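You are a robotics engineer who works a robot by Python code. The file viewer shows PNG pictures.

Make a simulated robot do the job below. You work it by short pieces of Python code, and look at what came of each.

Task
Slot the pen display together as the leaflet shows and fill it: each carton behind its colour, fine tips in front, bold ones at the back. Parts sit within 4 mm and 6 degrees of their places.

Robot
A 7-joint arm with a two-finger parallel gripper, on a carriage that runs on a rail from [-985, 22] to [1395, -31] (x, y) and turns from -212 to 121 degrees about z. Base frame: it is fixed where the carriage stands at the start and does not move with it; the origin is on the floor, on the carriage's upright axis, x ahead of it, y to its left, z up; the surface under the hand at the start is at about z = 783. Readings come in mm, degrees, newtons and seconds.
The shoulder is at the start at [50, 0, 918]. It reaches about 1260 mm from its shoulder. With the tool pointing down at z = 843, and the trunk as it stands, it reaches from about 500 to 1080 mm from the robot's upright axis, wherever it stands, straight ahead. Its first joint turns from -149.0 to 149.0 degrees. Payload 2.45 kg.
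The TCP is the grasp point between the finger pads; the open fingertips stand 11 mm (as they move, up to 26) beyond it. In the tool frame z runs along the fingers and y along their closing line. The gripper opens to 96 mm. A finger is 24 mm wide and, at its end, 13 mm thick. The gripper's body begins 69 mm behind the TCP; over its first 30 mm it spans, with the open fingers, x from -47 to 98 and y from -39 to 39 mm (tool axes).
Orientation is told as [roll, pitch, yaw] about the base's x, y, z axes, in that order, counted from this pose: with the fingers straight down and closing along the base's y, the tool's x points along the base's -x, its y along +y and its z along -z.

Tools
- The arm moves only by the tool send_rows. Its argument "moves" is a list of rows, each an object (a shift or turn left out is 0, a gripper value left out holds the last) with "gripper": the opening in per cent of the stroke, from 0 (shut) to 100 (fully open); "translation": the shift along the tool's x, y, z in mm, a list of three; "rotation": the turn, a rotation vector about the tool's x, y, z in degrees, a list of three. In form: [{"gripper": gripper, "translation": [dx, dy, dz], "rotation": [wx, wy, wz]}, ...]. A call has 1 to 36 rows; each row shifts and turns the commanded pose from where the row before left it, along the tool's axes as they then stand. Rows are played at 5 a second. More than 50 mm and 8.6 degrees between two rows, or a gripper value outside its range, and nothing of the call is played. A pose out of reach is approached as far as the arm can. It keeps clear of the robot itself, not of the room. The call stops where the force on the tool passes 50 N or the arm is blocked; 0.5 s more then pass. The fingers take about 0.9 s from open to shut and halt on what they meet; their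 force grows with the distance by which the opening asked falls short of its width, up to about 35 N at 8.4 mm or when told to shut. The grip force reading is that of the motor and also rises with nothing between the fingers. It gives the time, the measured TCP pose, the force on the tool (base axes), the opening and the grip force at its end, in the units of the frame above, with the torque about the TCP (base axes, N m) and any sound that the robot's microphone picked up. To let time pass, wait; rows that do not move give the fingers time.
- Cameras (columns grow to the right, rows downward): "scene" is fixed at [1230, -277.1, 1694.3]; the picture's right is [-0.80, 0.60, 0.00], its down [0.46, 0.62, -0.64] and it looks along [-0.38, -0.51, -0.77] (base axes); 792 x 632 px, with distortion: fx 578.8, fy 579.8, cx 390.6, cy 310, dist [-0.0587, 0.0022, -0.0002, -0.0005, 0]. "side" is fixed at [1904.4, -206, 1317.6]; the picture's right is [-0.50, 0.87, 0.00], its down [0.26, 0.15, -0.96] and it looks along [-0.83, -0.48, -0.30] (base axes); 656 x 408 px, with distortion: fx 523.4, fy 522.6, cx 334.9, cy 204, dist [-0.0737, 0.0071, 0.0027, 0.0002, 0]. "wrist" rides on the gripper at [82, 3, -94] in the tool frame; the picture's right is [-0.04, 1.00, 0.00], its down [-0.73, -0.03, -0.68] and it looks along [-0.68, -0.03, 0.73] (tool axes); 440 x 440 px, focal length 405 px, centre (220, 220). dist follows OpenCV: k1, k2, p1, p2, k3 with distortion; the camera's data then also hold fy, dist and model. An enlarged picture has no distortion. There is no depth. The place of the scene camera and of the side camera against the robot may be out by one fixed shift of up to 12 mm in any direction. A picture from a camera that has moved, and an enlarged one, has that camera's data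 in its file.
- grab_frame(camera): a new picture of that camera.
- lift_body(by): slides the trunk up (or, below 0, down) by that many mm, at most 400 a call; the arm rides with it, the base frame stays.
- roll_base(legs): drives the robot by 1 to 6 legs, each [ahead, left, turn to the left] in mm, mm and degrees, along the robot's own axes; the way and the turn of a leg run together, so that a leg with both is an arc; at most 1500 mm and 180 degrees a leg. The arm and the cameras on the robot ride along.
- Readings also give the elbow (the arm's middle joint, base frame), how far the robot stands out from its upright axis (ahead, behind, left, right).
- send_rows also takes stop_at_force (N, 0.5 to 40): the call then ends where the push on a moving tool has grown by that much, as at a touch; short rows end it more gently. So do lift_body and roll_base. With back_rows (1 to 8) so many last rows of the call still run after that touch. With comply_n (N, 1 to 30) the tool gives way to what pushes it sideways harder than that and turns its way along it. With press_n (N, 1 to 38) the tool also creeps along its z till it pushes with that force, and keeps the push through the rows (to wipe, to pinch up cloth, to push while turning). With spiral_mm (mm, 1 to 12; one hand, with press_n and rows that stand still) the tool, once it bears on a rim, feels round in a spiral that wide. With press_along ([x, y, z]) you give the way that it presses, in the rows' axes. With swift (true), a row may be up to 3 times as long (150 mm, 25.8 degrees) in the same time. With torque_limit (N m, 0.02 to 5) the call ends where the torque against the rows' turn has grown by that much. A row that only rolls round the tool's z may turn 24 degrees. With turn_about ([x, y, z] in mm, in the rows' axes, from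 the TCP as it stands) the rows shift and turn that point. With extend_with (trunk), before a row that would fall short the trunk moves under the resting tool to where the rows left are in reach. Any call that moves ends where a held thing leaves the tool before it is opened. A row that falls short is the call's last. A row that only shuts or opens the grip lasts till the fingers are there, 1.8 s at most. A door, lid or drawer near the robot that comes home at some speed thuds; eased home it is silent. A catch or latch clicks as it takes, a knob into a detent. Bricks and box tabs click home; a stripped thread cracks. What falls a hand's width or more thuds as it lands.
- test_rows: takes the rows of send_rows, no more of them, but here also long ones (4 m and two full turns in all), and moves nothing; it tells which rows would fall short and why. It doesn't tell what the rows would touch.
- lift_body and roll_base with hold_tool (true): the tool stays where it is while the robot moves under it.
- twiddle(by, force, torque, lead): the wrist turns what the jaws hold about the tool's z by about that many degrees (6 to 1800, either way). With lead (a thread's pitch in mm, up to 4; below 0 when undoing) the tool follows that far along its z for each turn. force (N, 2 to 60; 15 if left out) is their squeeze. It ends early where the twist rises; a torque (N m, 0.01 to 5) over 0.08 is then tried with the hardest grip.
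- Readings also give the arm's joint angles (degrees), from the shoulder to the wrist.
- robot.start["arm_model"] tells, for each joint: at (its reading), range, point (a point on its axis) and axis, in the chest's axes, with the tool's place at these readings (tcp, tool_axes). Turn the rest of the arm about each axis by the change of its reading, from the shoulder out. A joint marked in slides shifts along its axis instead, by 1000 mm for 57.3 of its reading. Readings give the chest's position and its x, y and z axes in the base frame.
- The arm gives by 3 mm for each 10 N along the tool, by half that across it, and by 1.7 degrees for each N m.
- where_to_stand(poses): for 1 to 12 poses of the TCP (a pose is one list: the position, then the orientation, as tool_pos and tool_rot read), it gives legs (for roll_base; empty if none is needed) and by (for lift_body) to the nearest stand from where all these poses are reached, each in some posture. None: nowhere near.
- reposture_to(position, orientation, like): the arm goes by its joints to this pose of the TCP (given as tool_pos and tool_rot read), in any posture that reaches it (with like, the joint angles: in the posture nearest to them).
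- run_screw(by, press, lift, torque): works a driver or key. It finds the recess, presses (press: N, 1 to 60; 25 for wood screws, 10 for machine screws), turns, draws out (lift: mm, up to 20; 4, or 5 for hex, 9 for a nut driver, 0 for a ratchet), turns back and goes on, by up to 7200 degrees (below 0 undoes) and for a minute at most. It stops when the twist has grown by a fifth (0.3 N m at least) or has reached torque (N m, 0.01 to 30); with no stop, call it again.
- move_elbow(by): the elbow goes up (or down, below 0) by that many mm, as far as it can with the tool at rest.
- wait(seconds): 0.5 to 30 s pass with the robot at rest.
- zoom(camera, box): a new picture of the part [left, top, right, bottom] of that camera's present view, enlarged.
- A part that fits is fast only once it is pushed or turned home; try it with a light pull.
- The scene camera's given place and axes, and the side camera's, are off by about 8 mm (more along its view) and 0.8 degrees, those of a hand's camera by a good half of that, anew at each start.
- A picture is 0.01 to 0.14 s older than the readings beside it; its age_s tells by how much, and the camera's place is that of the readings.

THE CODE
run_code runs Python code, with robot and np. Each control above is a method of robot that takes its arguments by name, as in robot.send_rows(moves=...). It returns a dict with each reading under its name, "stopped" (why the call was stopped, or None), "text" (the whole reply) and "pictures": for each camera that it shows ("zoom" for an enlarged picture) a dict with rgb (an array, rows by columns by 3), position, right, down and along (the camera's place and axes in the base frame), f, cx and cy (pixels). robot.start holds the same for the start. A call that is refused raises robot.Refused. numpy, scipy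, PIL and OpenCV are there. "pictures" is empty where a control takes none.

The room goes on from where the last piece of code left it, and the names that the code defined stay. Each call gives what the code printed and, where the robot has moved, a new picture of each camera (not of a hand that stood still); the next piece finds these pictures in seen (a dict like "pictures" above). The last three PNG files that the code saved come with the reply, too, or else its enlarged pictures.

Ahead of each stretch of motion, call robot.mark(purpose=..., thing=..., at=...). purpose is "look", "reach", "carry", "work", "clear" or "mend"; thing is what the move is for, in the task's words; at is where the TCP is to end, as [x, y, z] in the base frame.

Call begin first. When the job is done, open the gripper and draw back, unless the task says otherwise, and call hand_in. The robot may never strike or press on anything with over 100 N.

Request:
begin()

```text
The code runs in /workdir/runs/start0.
clock: 0.0
tool_pos: [233.5, -883.2, 1128.7]
tool_rot: [-0.2, 0.0, 0.0]
force: [0.1, -0.6, 0.4]
wrist_torque: [0.01, -0.01, 0.0]
finger_gap: 95.8
finger_force: 0.1
joint angles: [78.2, 115.3, 16.0, 14.8, 0.0, -115.2, -78.2]
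elbow: [213.6, -794.0, 1299.8]
trunk travel left (down, up): [-423.0, 287.0]
robot x, y, heading: [-2.0, -3.7, -0.3]
stands out: [1607.0, 1197.0, 255.0, 952.0]
chest position: [-1.3, 0.1, 918.2]
chest axes: [[1.0, 0.0, 0.0], [0.0, 1.0, 0.0], [0.0, 0.0, 1.0]]
at 0 s; pictures: scene, wrist, side
```

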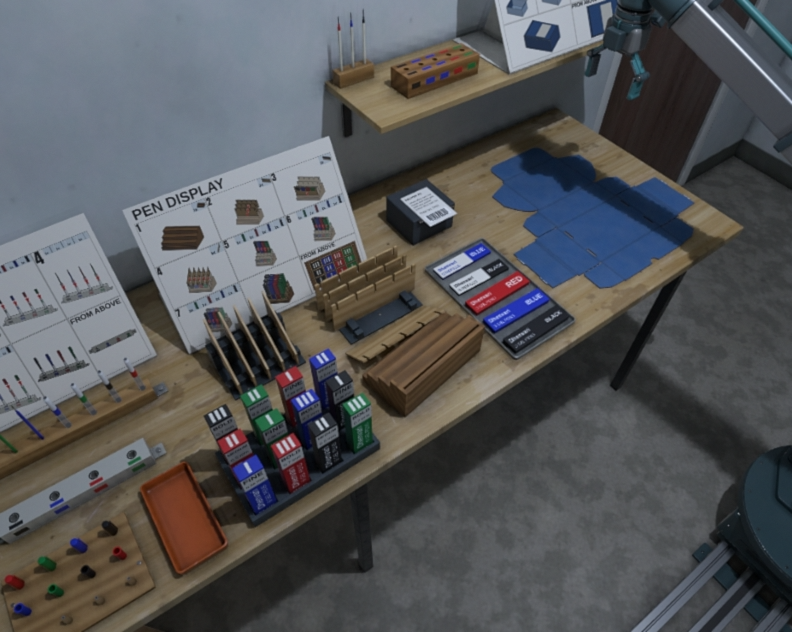

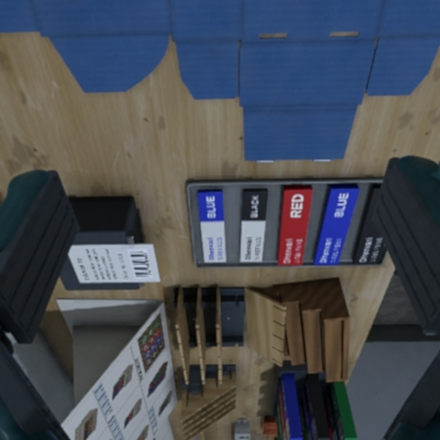

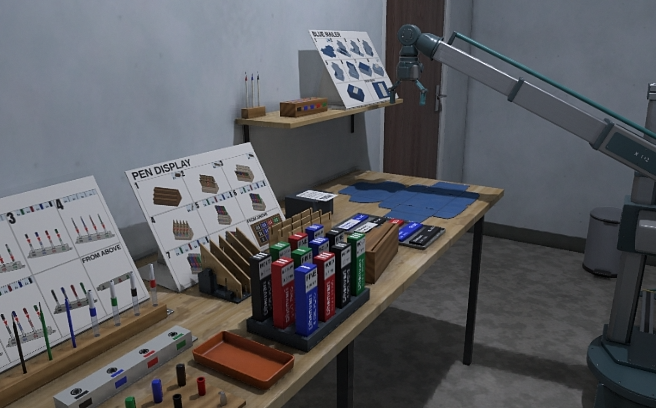

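```python
from PIL import Image
import pickle
print(robot.start.keys())
print(robot.start['arm_model'])
def sv(p,name):
    Image.fromarray(p['rgb']).save(name)
r=robot.zoom(camera='scene',box=[120,130,380,350]); z1=r['pictures']['zoom']; print({k:v for k,v in z1.items() if k!='rgb'}, z1['rgb'].shape)
r=robot.zoom(camera='side',box=[120,135,300,295]); z2=r['pictures']['zoom']
r=robot.zoom(camera='scene',box=[300,230,500,430]); z3=r['pictures']['zoom']
print(r['text'])
```

```text
dict_keys(['stopped', 'text', 'clock', 'tool_pos', 'tool_rot', 'force', 'wrist_torque', 'finger_gap', 'finger_force', 'joint angles', 'elbow', 'trunk travel left (down, up)', 'robot x, y, heading', 'stands out', 'chest position', 'chest axes', 'pictures', 'arm_model'])
{'at': [78.24, 115.34, 15.99, 14.79, 0.0, -115.16, -78.24], 'range': [[-147.0, 147.0], [38.0, 138.0], [0.0, 17.0], [0.0, 17.0], [-164.0, 164.0], [-115.0, 115.0], [-172.0, 172.0]], 'point': [[50.0, 0.0, -130.0], [50.0, 0.0, 0.0], [164.0, -547.7, 264.9], [215.3, -793.8, 384.0], [215.3, -793.8, 384.0], [233.7, -882.3, 426.8], [233.7, -882.5, 361.8]], 'axis': [[0.0, 0.0, -1.0], [-0.979, -0.2038, 0.0], [0.1842, -0.8848, 0.428], [0.1842, -0.8848, 0.428], [0.1842, -0.8848, 0.428], [-0.979, -0.2038, 0.0001], [0.0006, -0.003, -1.0]], 'slides': [False, False, True, True, False, False, False], 'tcp': [233.8, -883.0, 210.2], 'tool_axes': [[-1.0, 0.0, -0.0006], [0.0, 1.0, -0.003], [0.0006, -0.003, -1.0]]}
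{'position': array([1230. , -277.1, 1694.3]), 'right': array([-0.8023,  0.5969,  0.    ]), 'down': array([ 0.4611,  0.6198, -0.6351]), 'along': array([-0.3791, -0.5095, -0.7725]), 'f': 1637.7, 'cx': 800.8, 'cy': 517.7, 'age_s': 0.02} (632, 792, 3)
3.15 times; it has an f, cx and cy of its own
at 0 s; pictures: 002_zoom.png, 003_zoom.png, 004_zoom.png
```

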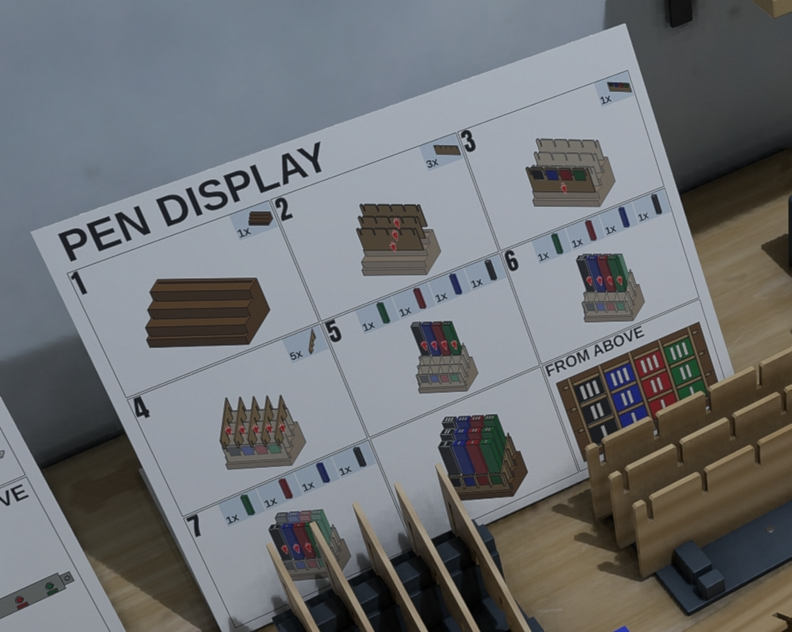

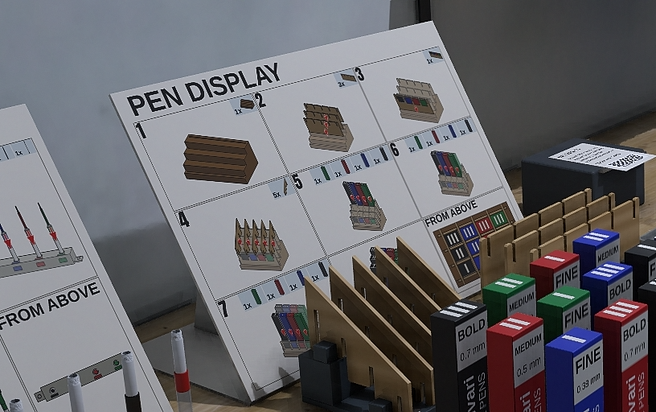

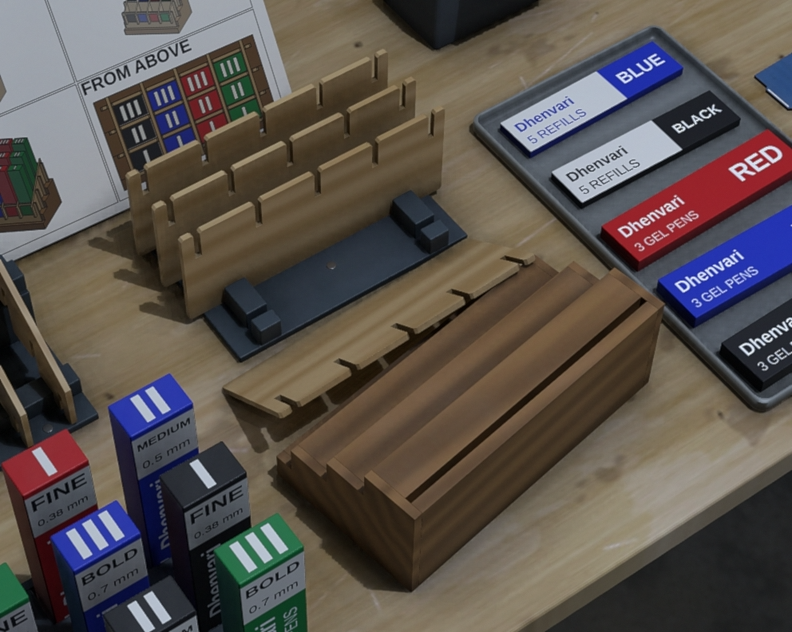

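```python
def Z(cam,box,name=None):
    r=robot.zoom(camera=cam,box=box); p=r['pictures']['zoom']
    if name: sv(p,name)
    return p
a=Z('scene',[135,185,275,295]); b=Z('scene',[230,150,360,250]); c=Z('scene',[240,210,370,320])
```

```text
at 0 s; pictures: 005_zoom.png, 006_zoom.png, 007_zoom.png
```

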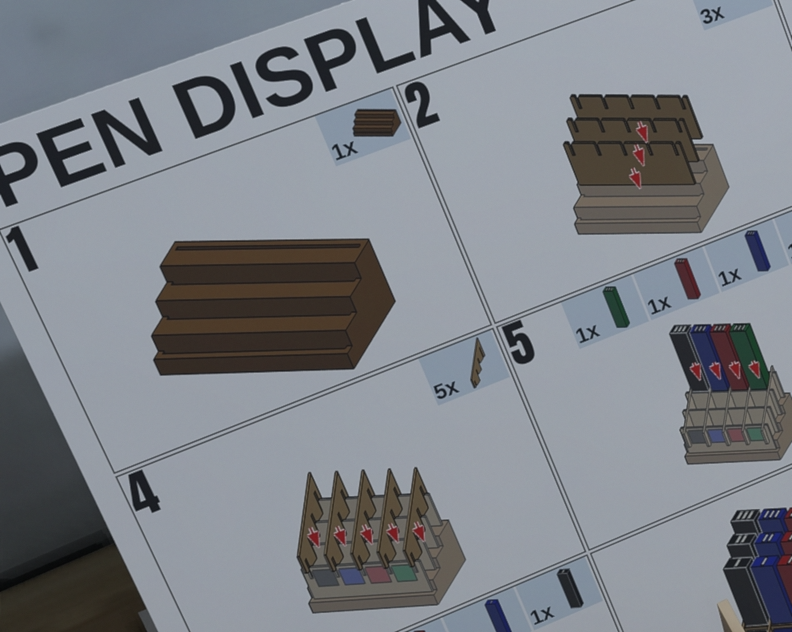

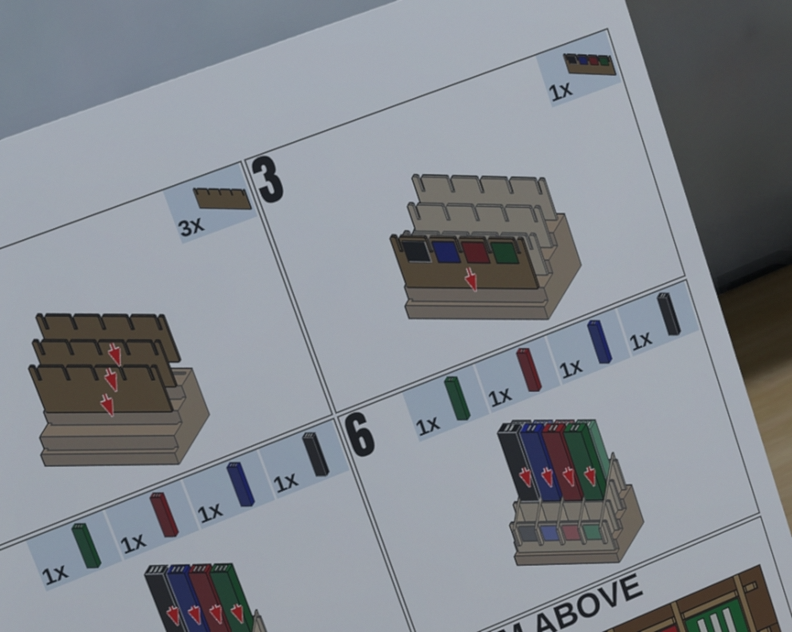

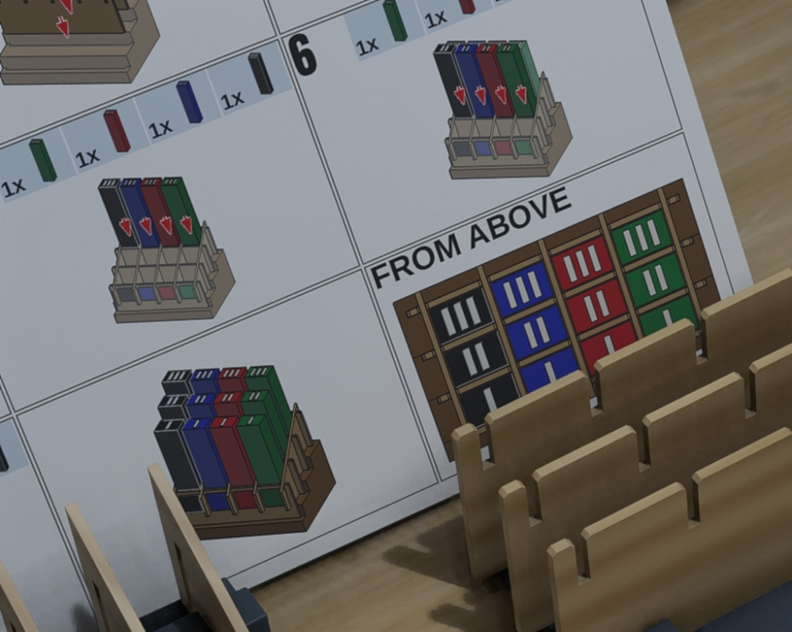

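```python
a=Z('scene',[335,285,465,390],'a.png'); b=Z('scene',[190,280,320,410],'b.png'); c=Z('scene',[195,345,385,525],'c.png')
```

```text
at 0 s; pictures: a.png, b.png, c.png
```

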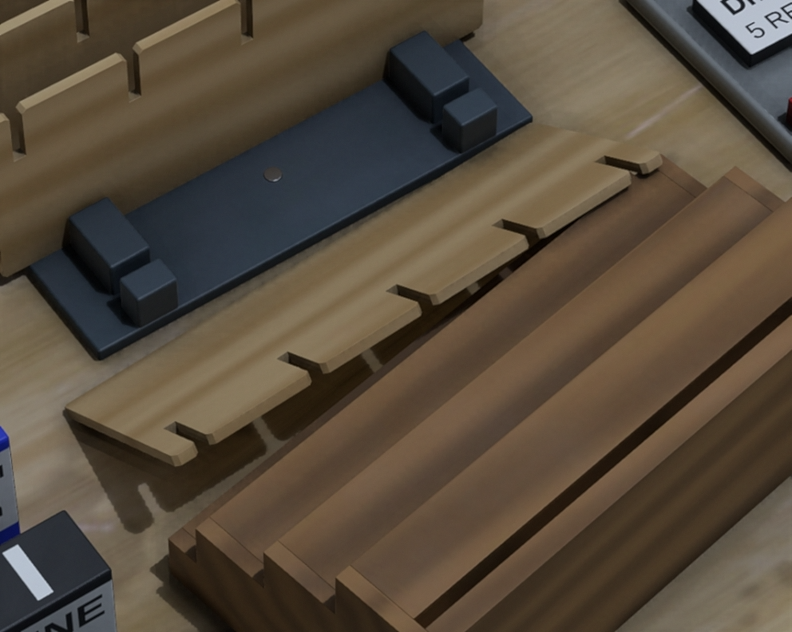

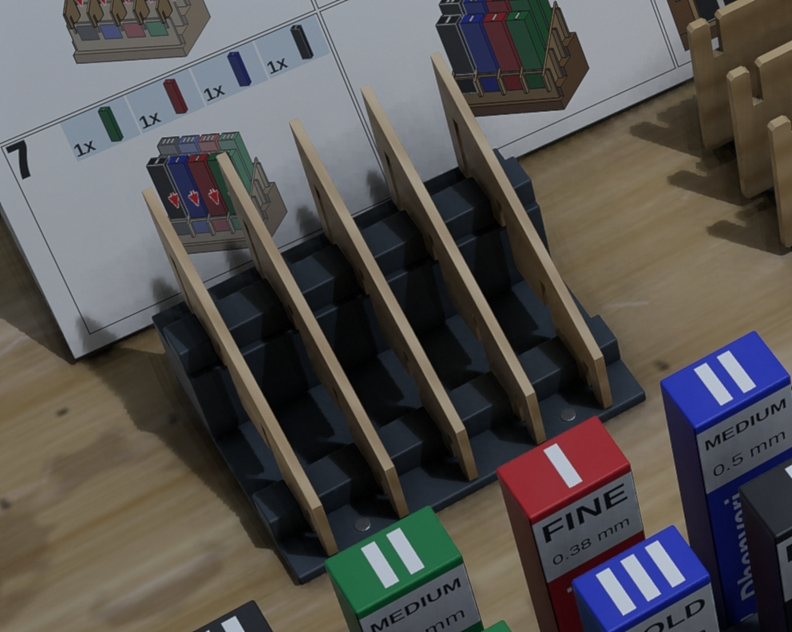

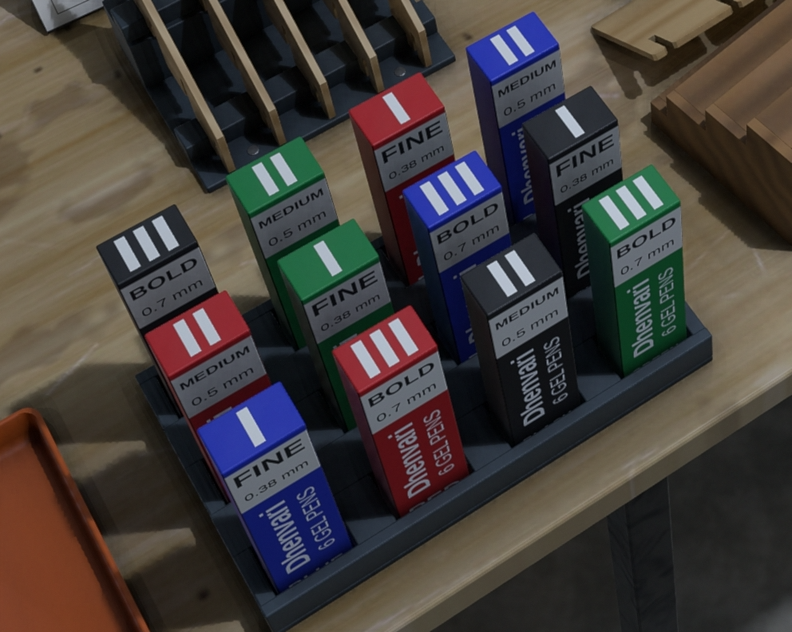

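```python
a=Z('side',[185,200,305,310],'a.png'); b=Z('side',[235,205,415,345],'b.png'); c=Z('wrist',[160,270,360,440],'c.png')
```

```text
at 0 s; pictures: a.png, b.png, c.png
```

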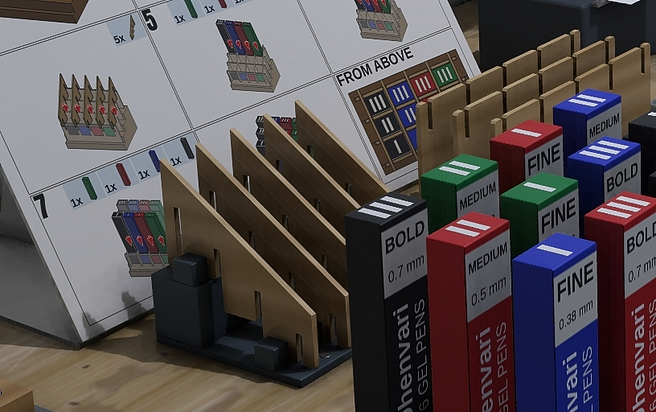

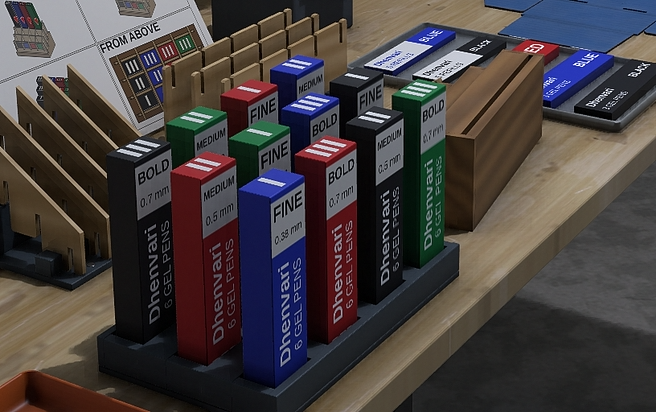

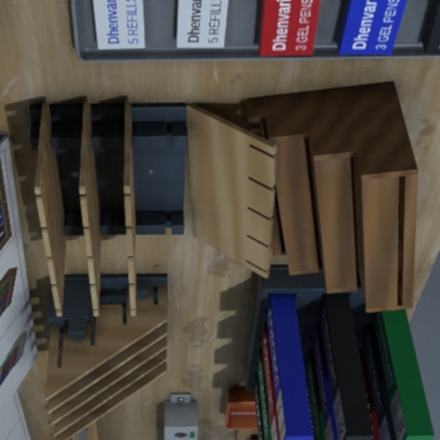

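```python
import cv2, os
from PIL import ImageDraw
P={}
def Z(cam,box,name=None):
    r=robot.zoom(camera=cam,box=box); p=dict(r['pictures']['zoom']); p['cam']=cam
    if name: P[name]=p; sv(p,name+'.png')
    return p
def ray(p,u,v):
    d=np.array(p['along'])+np.array(p['right'])*(u-p['cx'])/p['f']+np.array(p['down'])*(v-p['cy'])/p['f']
    return np.array(p['position'],float), d/np.linalg.norm(d)
def onz(p,u,v,z):
    o,d=ray(p,u,v); return o+d*(z-o[2])/d[2]
def proj(p,X):
    X=np.atleast_2d(X)-np.array(p['position']); 
    w=X@np.array(p['along'])
    return np.stack([p['cx']+p['f']*(X@np.array(p['right']))/w,p['cy']+p['f']*(X@np.array(p['down']))/w],1)
def tri(obs):
    A=np.zeros((3,3));b=np.zeros(3);rs=[]
    for p,u,v in obs:
        o,d=ray(p,u,v);M=np.eye(3)-np.outer(d,d);A+=M;b+=M@o;rs.append((o,M))
    X=np.linalg.solve(A,b)
    return X,[round(float(np.linalg.norm(M@(X-o))),1) for o,M in rs]
np.set_printoptions(precision=1,suppress=True)
Z('scene',[335,290,495,420],'s_base'); Z('wrist',[235,270,355,390],'w_base'); Z('side',[345,205,435,295],'d_base')
for k in P: print(k,{a:b for a,b in P[k].items() if a!='rgb'})
```

```text
s_base {'position': array([1230. , -277.1, 1694.3]), 'right': array([-0.8,  0.6,  0. ]), 'down': array([ 0.5,  0.6, -0.6]), 'along': array([-0.4, -0.5, -0.8]), 'f': 2808.9, 'cx': 276.7, 'cy': 96.8, 'age_s': 0.02, 'cam': 'scene'}
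w_base {'position': array([ 150.8, -878.8, 1221.3]), 'right': array([ 0.,  1., -0.]), 'down': array([ 0.7, -0. ,  0.7]), 'along': array([ 0.7, -0. , -0.7]), 'f': 1485.8, 'cx': -55.0, 'cy': -183.3, 'age_s': 0.033, 'cam': 'wrist'}
d_base {'position': array([1904.4, -206. , 1317.6]), 'right': array([-0.5,  0.9,  0. ]), 'down': array([ 0.3,  0.1, -1. ]), 'along': array([-0.8, -0.5, -0.3]), 'f': 2381.5, 'cx': 76.4, 'cy': -4.4, 'age_s': 0.044, 'cam': 'side'}
at 0 s; pictures: s_base.png, w_base.png, d_base.png
```

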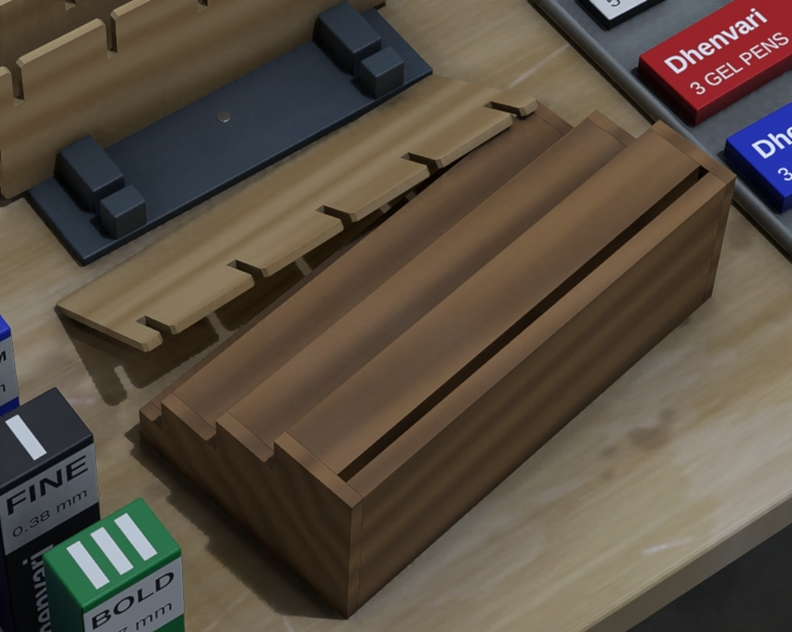

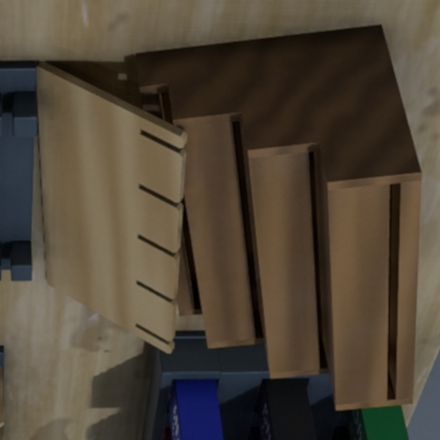

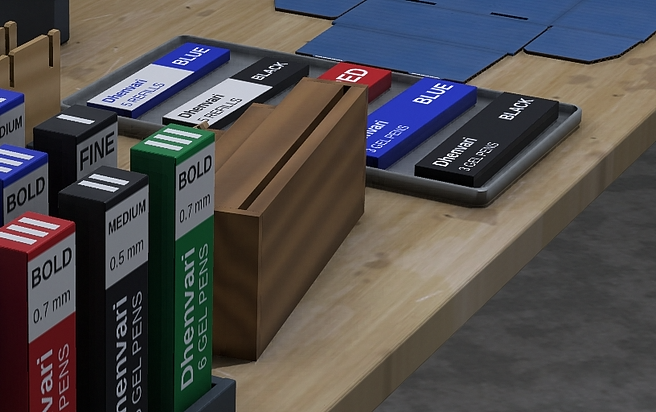

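```python
import time
SZ={'scene':(792,632),'side':(656,408),'wrist':(440,440)}
def mosaic(cam,box=None,k=6,name=None):
    W,H=SZ[cam]
    if box is None: box=[0,0,W,H]
    tw,th=W/k,H/k
    nx=max(1,int(np.ceil((box[2]-box[0]-tw)/(tw*0.88)))+1); ny=max(1,int(np.ceil((box[3]-box[1]-th)/(th*0.88)))+1)
    xs=np.linspace(box[0],max(box[0],box[2]-tw),nx); ys=np.linspace(box[1],max(box[1],box[3]-th),ny)
    T=[]
    for y in ys:
        for x in xs:
            x=min(x,W-tw);y=min(y,H-th)
            T.append(robot.zoom(camera=cam,box=[float(x),float(y),float(x+tw),float(y+th)])['pictures']['zoom'])
    f=float(np.median([t['f'] for t in T]))
    x0=min(-t['cx']/t['f'] for t in T);x1=max((W-t['cx'])/t['f'] for t in T)
    y0=min(-t['cy']/t['f'] for t in T);y1=max((H-t['cy'])/t['f'] for t in T)
    cx=-x0*f;cy=-y0*f;w=int((x1-x0)*f);h=int((y1-y0)*f)
    acc=np.zeros((h,w,3),np.float32);wt=np.zeros((h,w),np.float32)
    yy,xx=np.mgrid[0:H,0:W]; m=np.minimum(np.minimum(xx,W-1-xx),np.minimum(yy,H-1-yy)).astype(np.float32); m=np.clip(m-1,0,25)
    for t in T:
        s=f/t['f'];M=np.array([[s,0,cx-s*t['cx']],[0,s,cy-s*t['cy']]])
        ww=cv2.warpAffine(m,M,(w,h)); acc+=cv2.warpAffine(t['rgb'],M,(w,h),flags=cv2.INTER_CUBIC).astype(np.float32)*ww[...,None]; wt+=ww
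    p={a:np.array(T[0][a],float) for a in ['position','right','down','along']}
    p.update(rgb=(acc/np.maximum(wt,1e-3)[...,None]).clip(0,255).astype(np.uint8),f=f,cx=cx,cy=cy,cam=cam)
    if name: P[name]=p; pickle.dump(p,open(name+'.pkl','wb'))
    return p
def show(p,box=None,name='v.png',s=None,gam=0.7,grid=100,lines=None,pts=None):
    if isinstance(p,str): p=P[p]
    im=p['rgb'];H,W=im.shape[:2]
    if box is None: box=[0,0,W,H]
    box=[int(b) for b in box]
    if s is None: s=min(1100/(box[2]-box[0]),1000/(box[3]-box[1]))
    M=np.array([[s,0,-box[0]*s],[0,s,-box[1]*s]],float)
    src=im if s>=0.8 else cv2.GaussianBlur(im,(0,0),0.4/s)
    o=cv2.warpAffine(src,M,(int((box[2]-box[0])*s),int((box[3]-box[1])*s)),flags=cv2.INTER_CUBIC)
    o=((o/255.)**gam*255).astype(np.uint8).copy()
    if grid:
        for x in range((box[0]//grid+1)*grid,box[2],grid):
            X=int((x-box[0])*s);cv2.line(o,(X,0),(X,8),(255,255,0),1);cv2.putText(o,str(x),(X-14,20),0,0.4,(255,255,0),1)
            for y in range((box[1]//grid+1)*grid,box[3],grid):
                Y=int((y-box[1])*s);cv2.drawMarker(o,(X,Y),(255,255,0),cv2.MARKER_CROSS,5,1)
        for y in range((box[1]//grid+1)*grid,box[3],grid):
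            Y=int((y-box[1])*s);cv2.line(o,(0,Y),(8,Y),(255,255,0),1);cv2.putText(o,str(y),(10,Y+4),0,0.4,(255,255,0),1)
    if lines is not None:
        for L in lines:
            q=(proj(p,np.array(L,float))-box[:2])*s
            cv2.polylines(o,[(q*16).astype(np.int32)],False,(0,255,255),1,cv2.LINE_AA,4)
    if pts is not None:
        for q in (proj(p,np.array(pts,float))-box[:2])*s:
            cv2.circle(o,(int(q[0]*16),int(q[1]*16)),48,(255,0,255),1,cv2.LINE_AA,4)
    Image.fromarray(o).save(name)
t=time.time()
mosaic('scene',[180,230,520,530],name='S0'); print(time.time()-t)
mosaic('wrist',[160,270,365,440],name='W0'); print(time.time()-t)
mosaic('side',[185,195,420,355],name='D0'); print(time.time()-t)
for k in ['S0','W0','D0']: print(P[k]['rgb'].shape,P[k]['f']); show(k,name=k+'.png')
```

```text
21.08142066001892
28.59558129310608
36.79651618003845
(1805, 2053, 3) 3436.6499999999996
(1020, 1231, 3) 2432.3
(964, 1415, 3) 3122.1
at 0 s; pictures: S0.png, W0.png, D0.png
```

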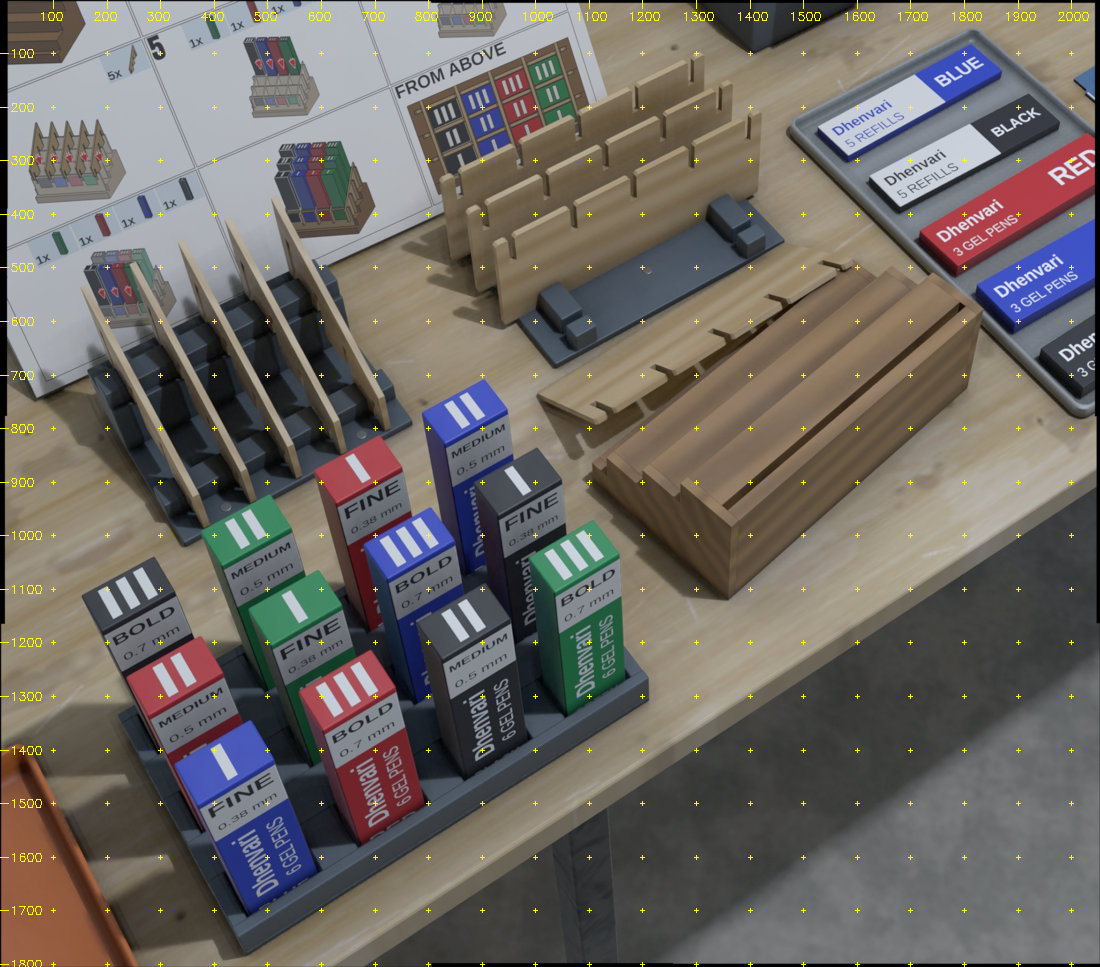

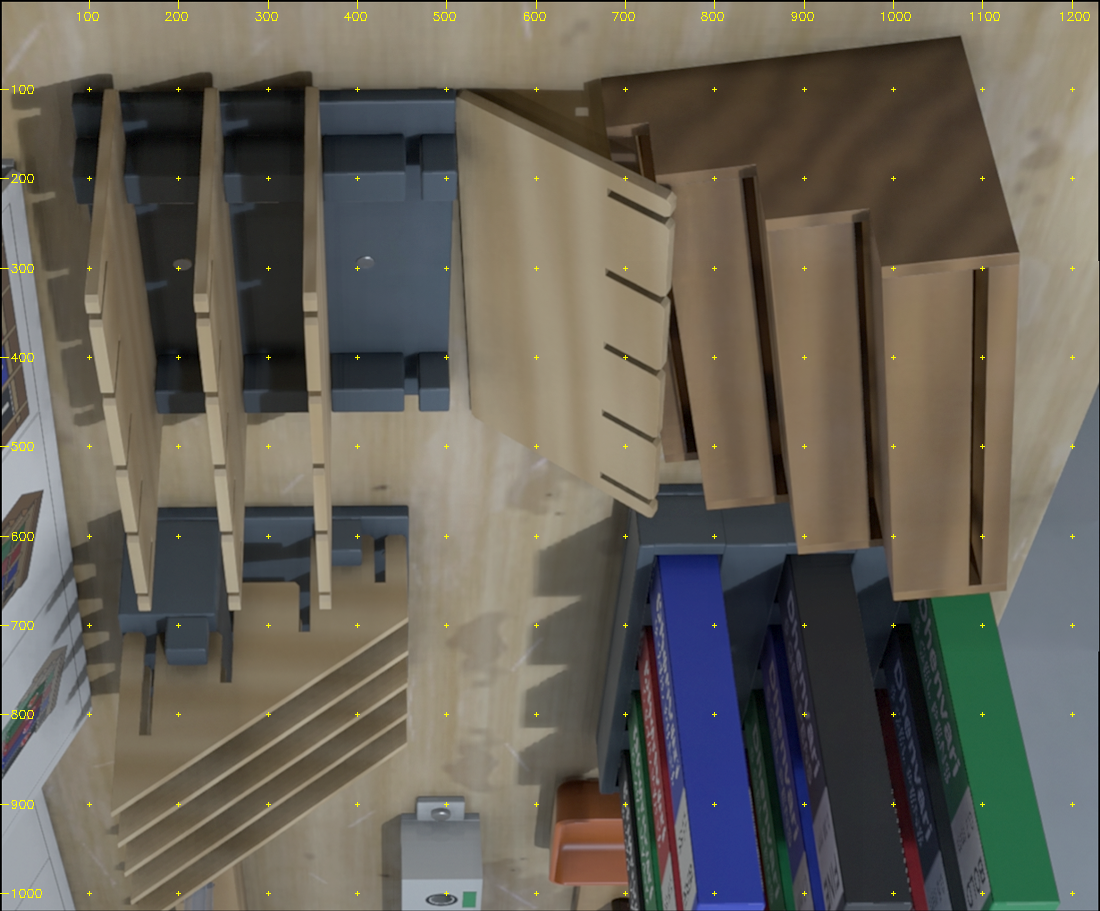

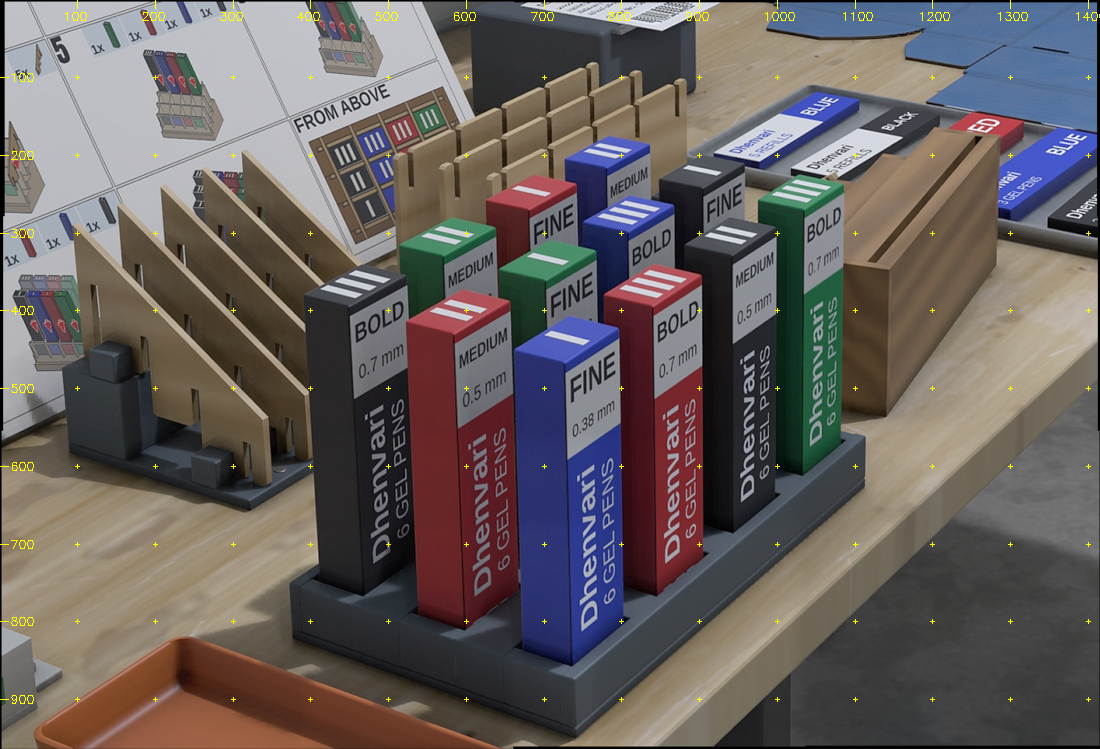

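```python
show('S0',[980,440,1880,1140],'a.png',s=1.25,grid=50)
show('W0',[490,20,1160,690],'b.png',s=1.5,grid=50)
show('S0',[800,80,1480,700],'c.png',s=1.5,grid=50)
```

```text
at 0 s; pictures: a.png, b.png, c.png
```

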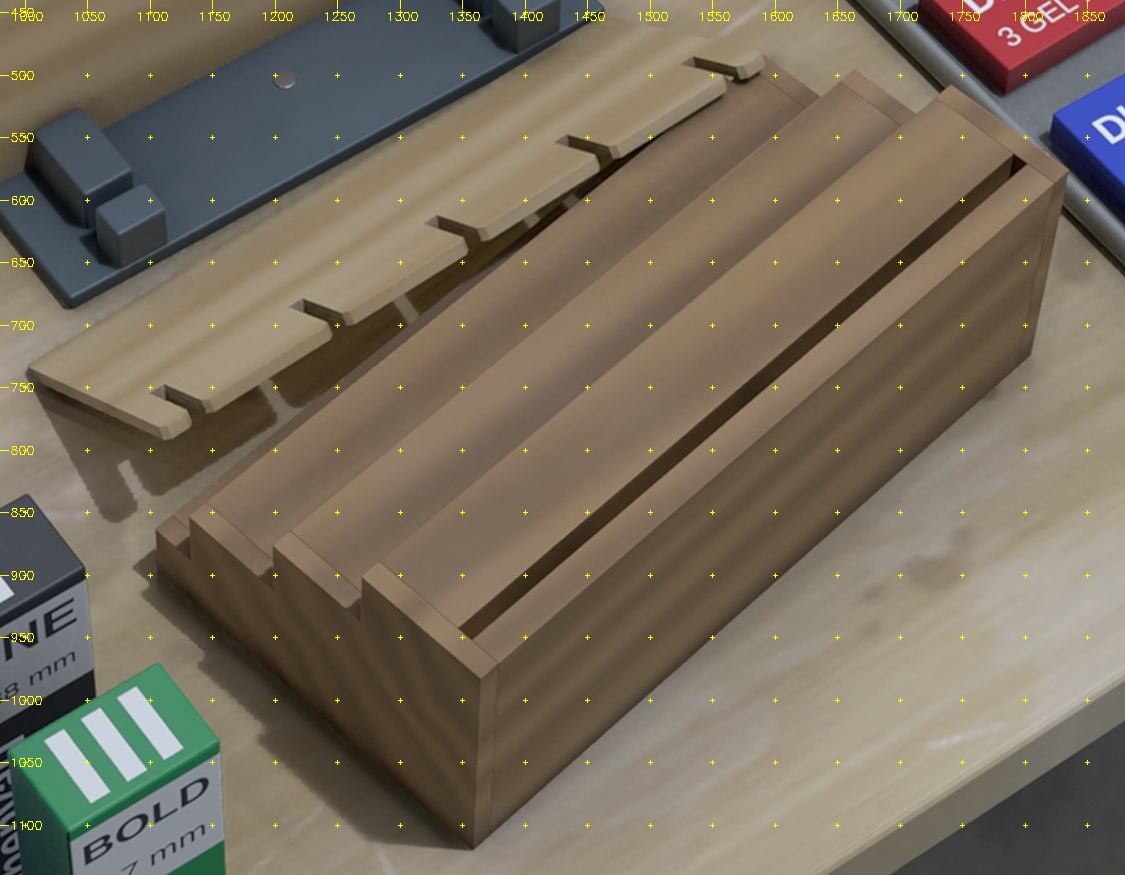

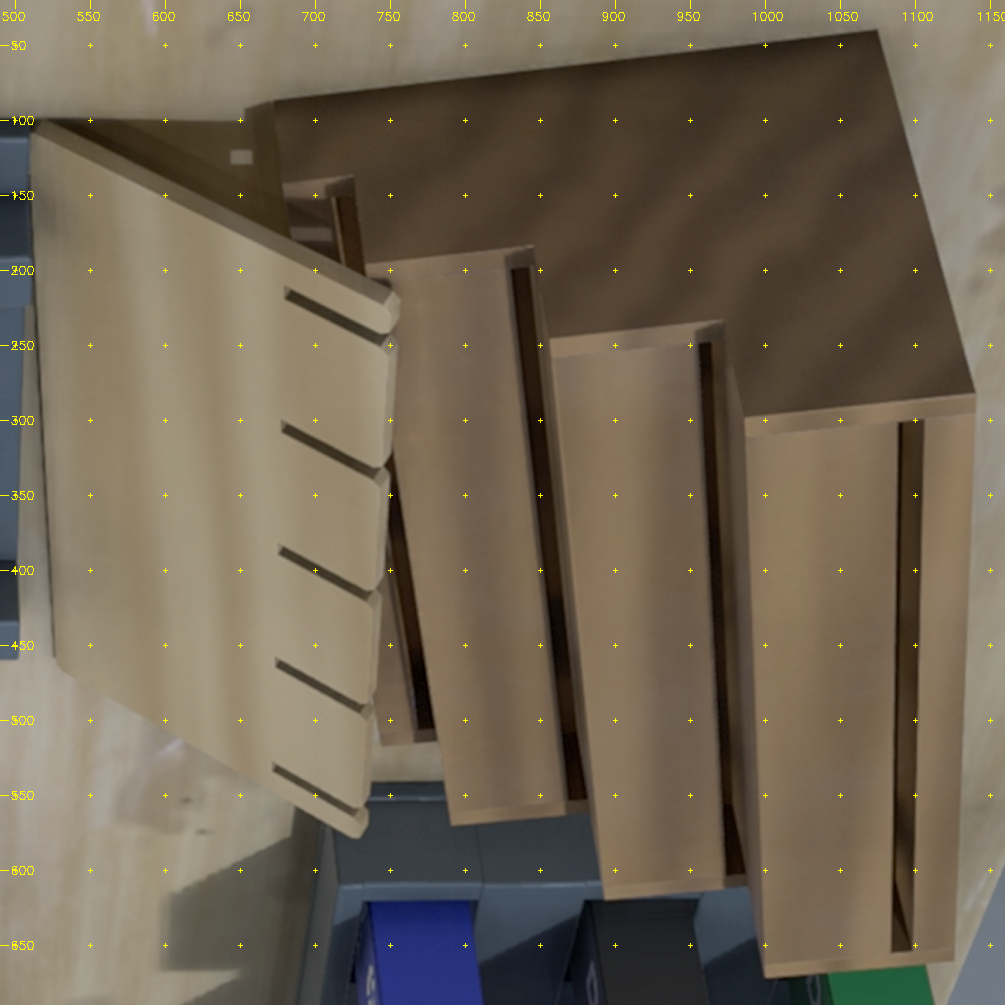

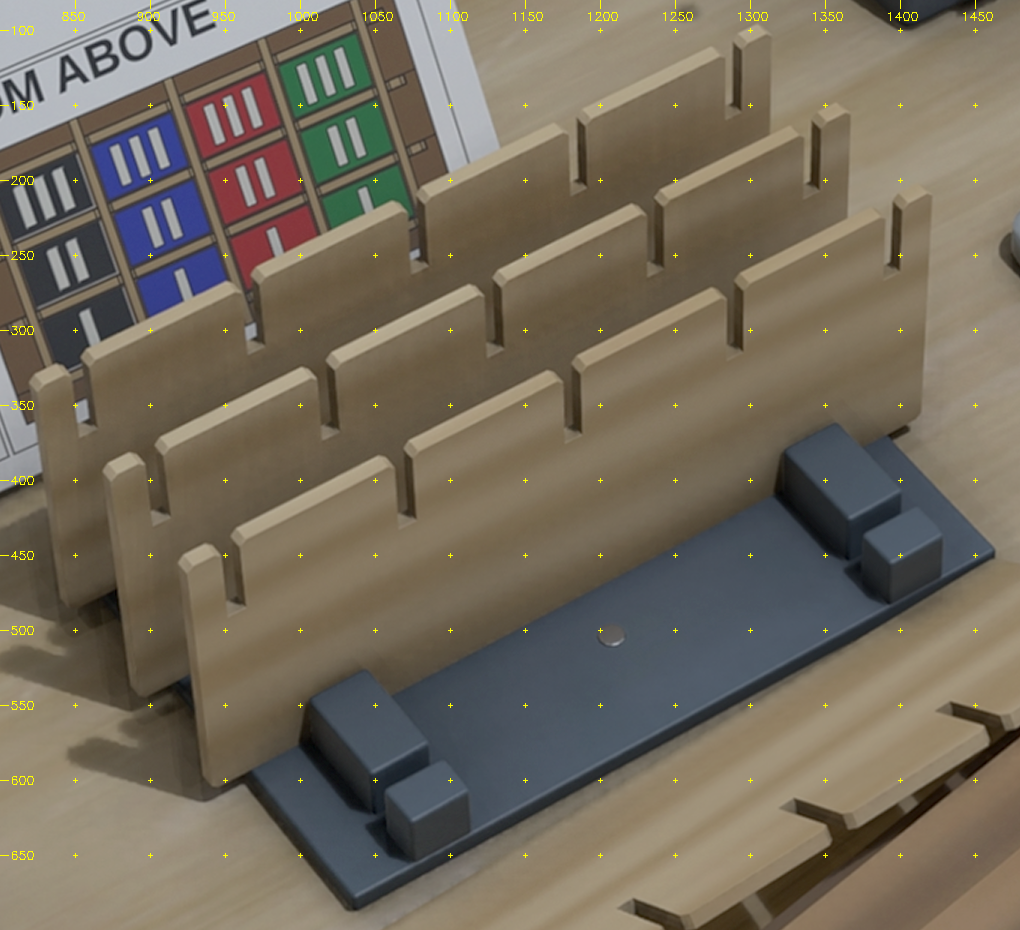

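```python
show('S0',[130,680,1230,1500],'a.png',s=1.0,grid=50)
show('D0',[380,150,1330,560],'b.png',s=1.25,grid=50)
show('S0',[130,340,800,1040],'c.png',s=1.5,grid=50)
```

```text
at 0 s; pictures: a.png, b.png, c.png
```

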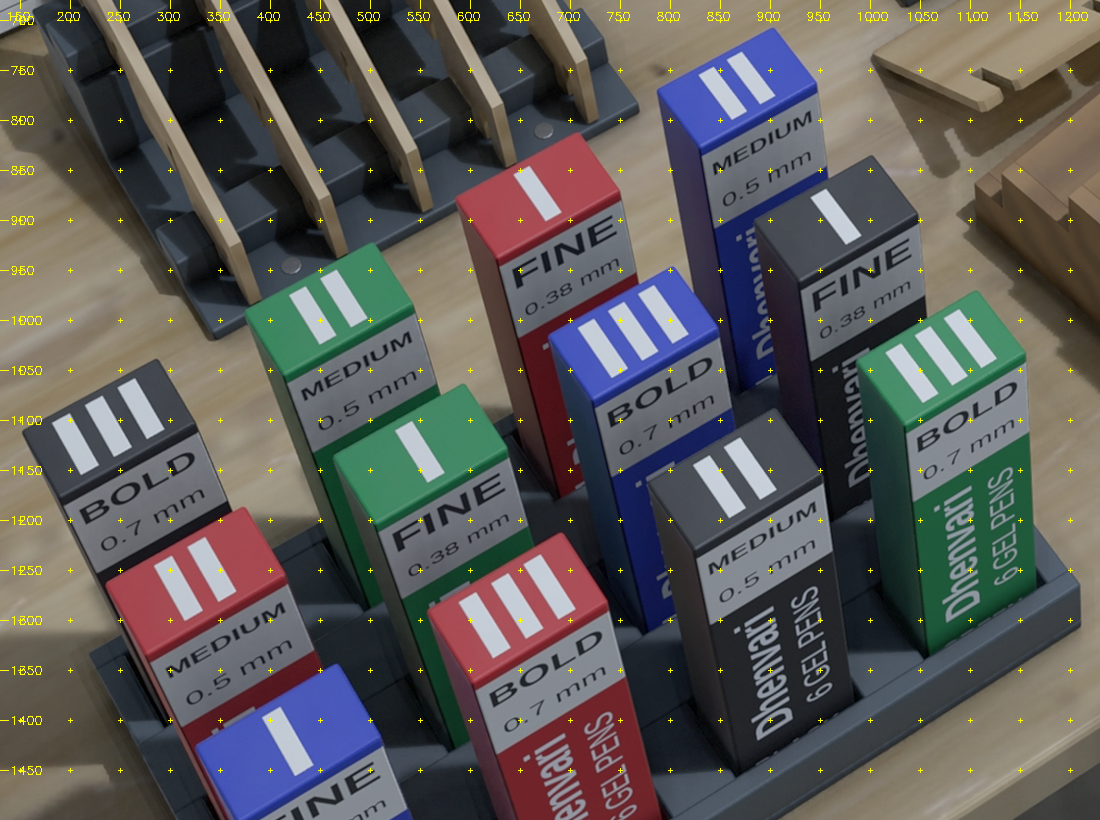

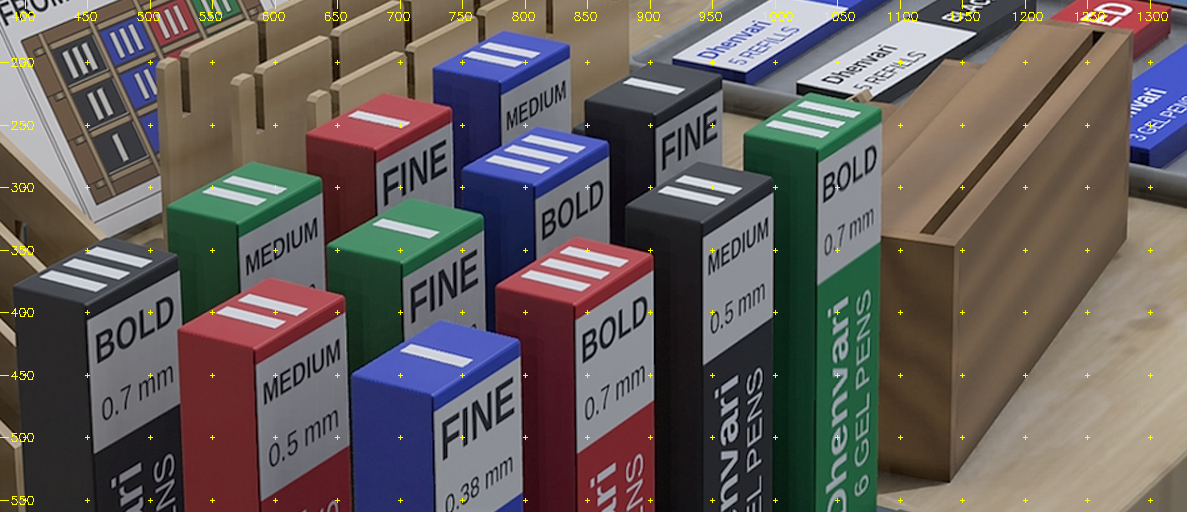

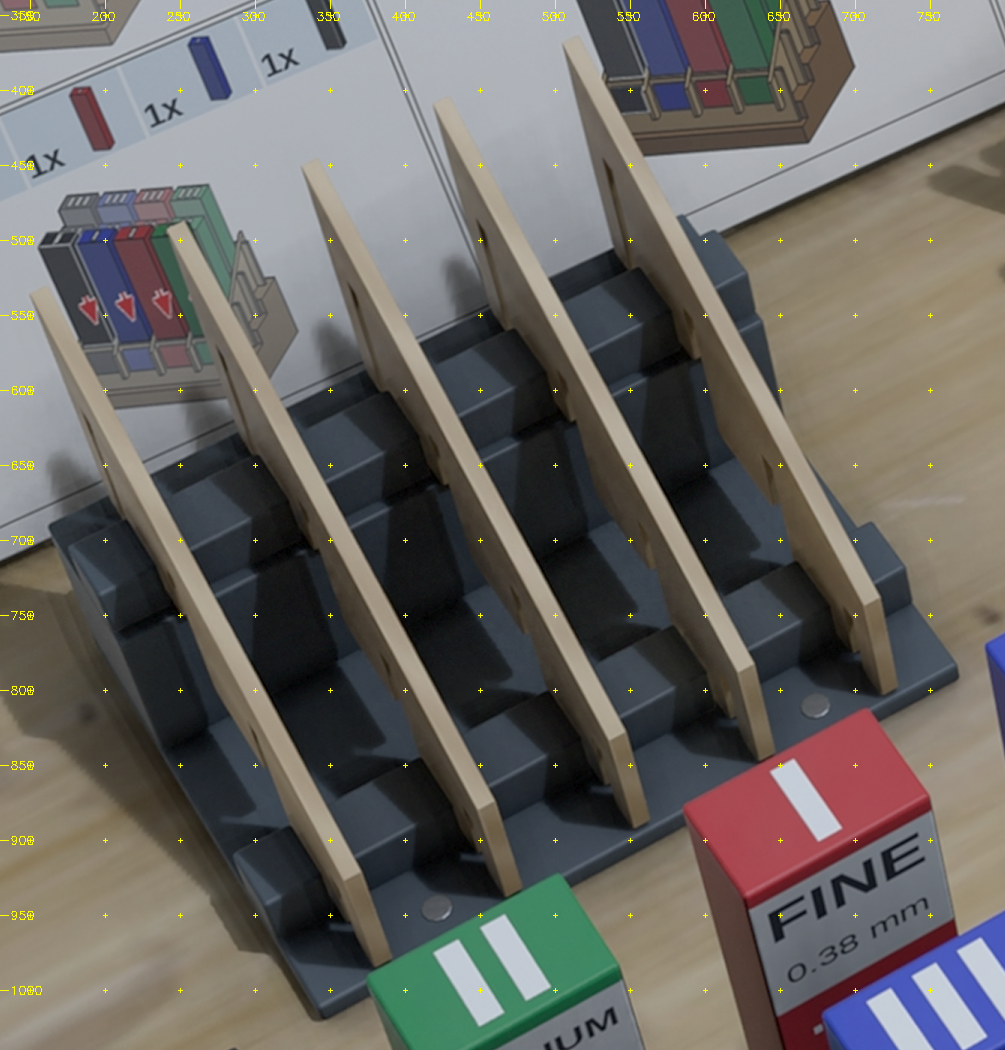

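```python
show('W0',[60,60,560,710],'a.png',s=1.6,grid=50)
show('D0',[60,170,480,680],'b.png',s=2,grid=50)
show('W0',[100,540,560,1020],'c.png',s=2,grid=50)
```

```text
at 0 s; pictures: a.png, b.png, c.png
```

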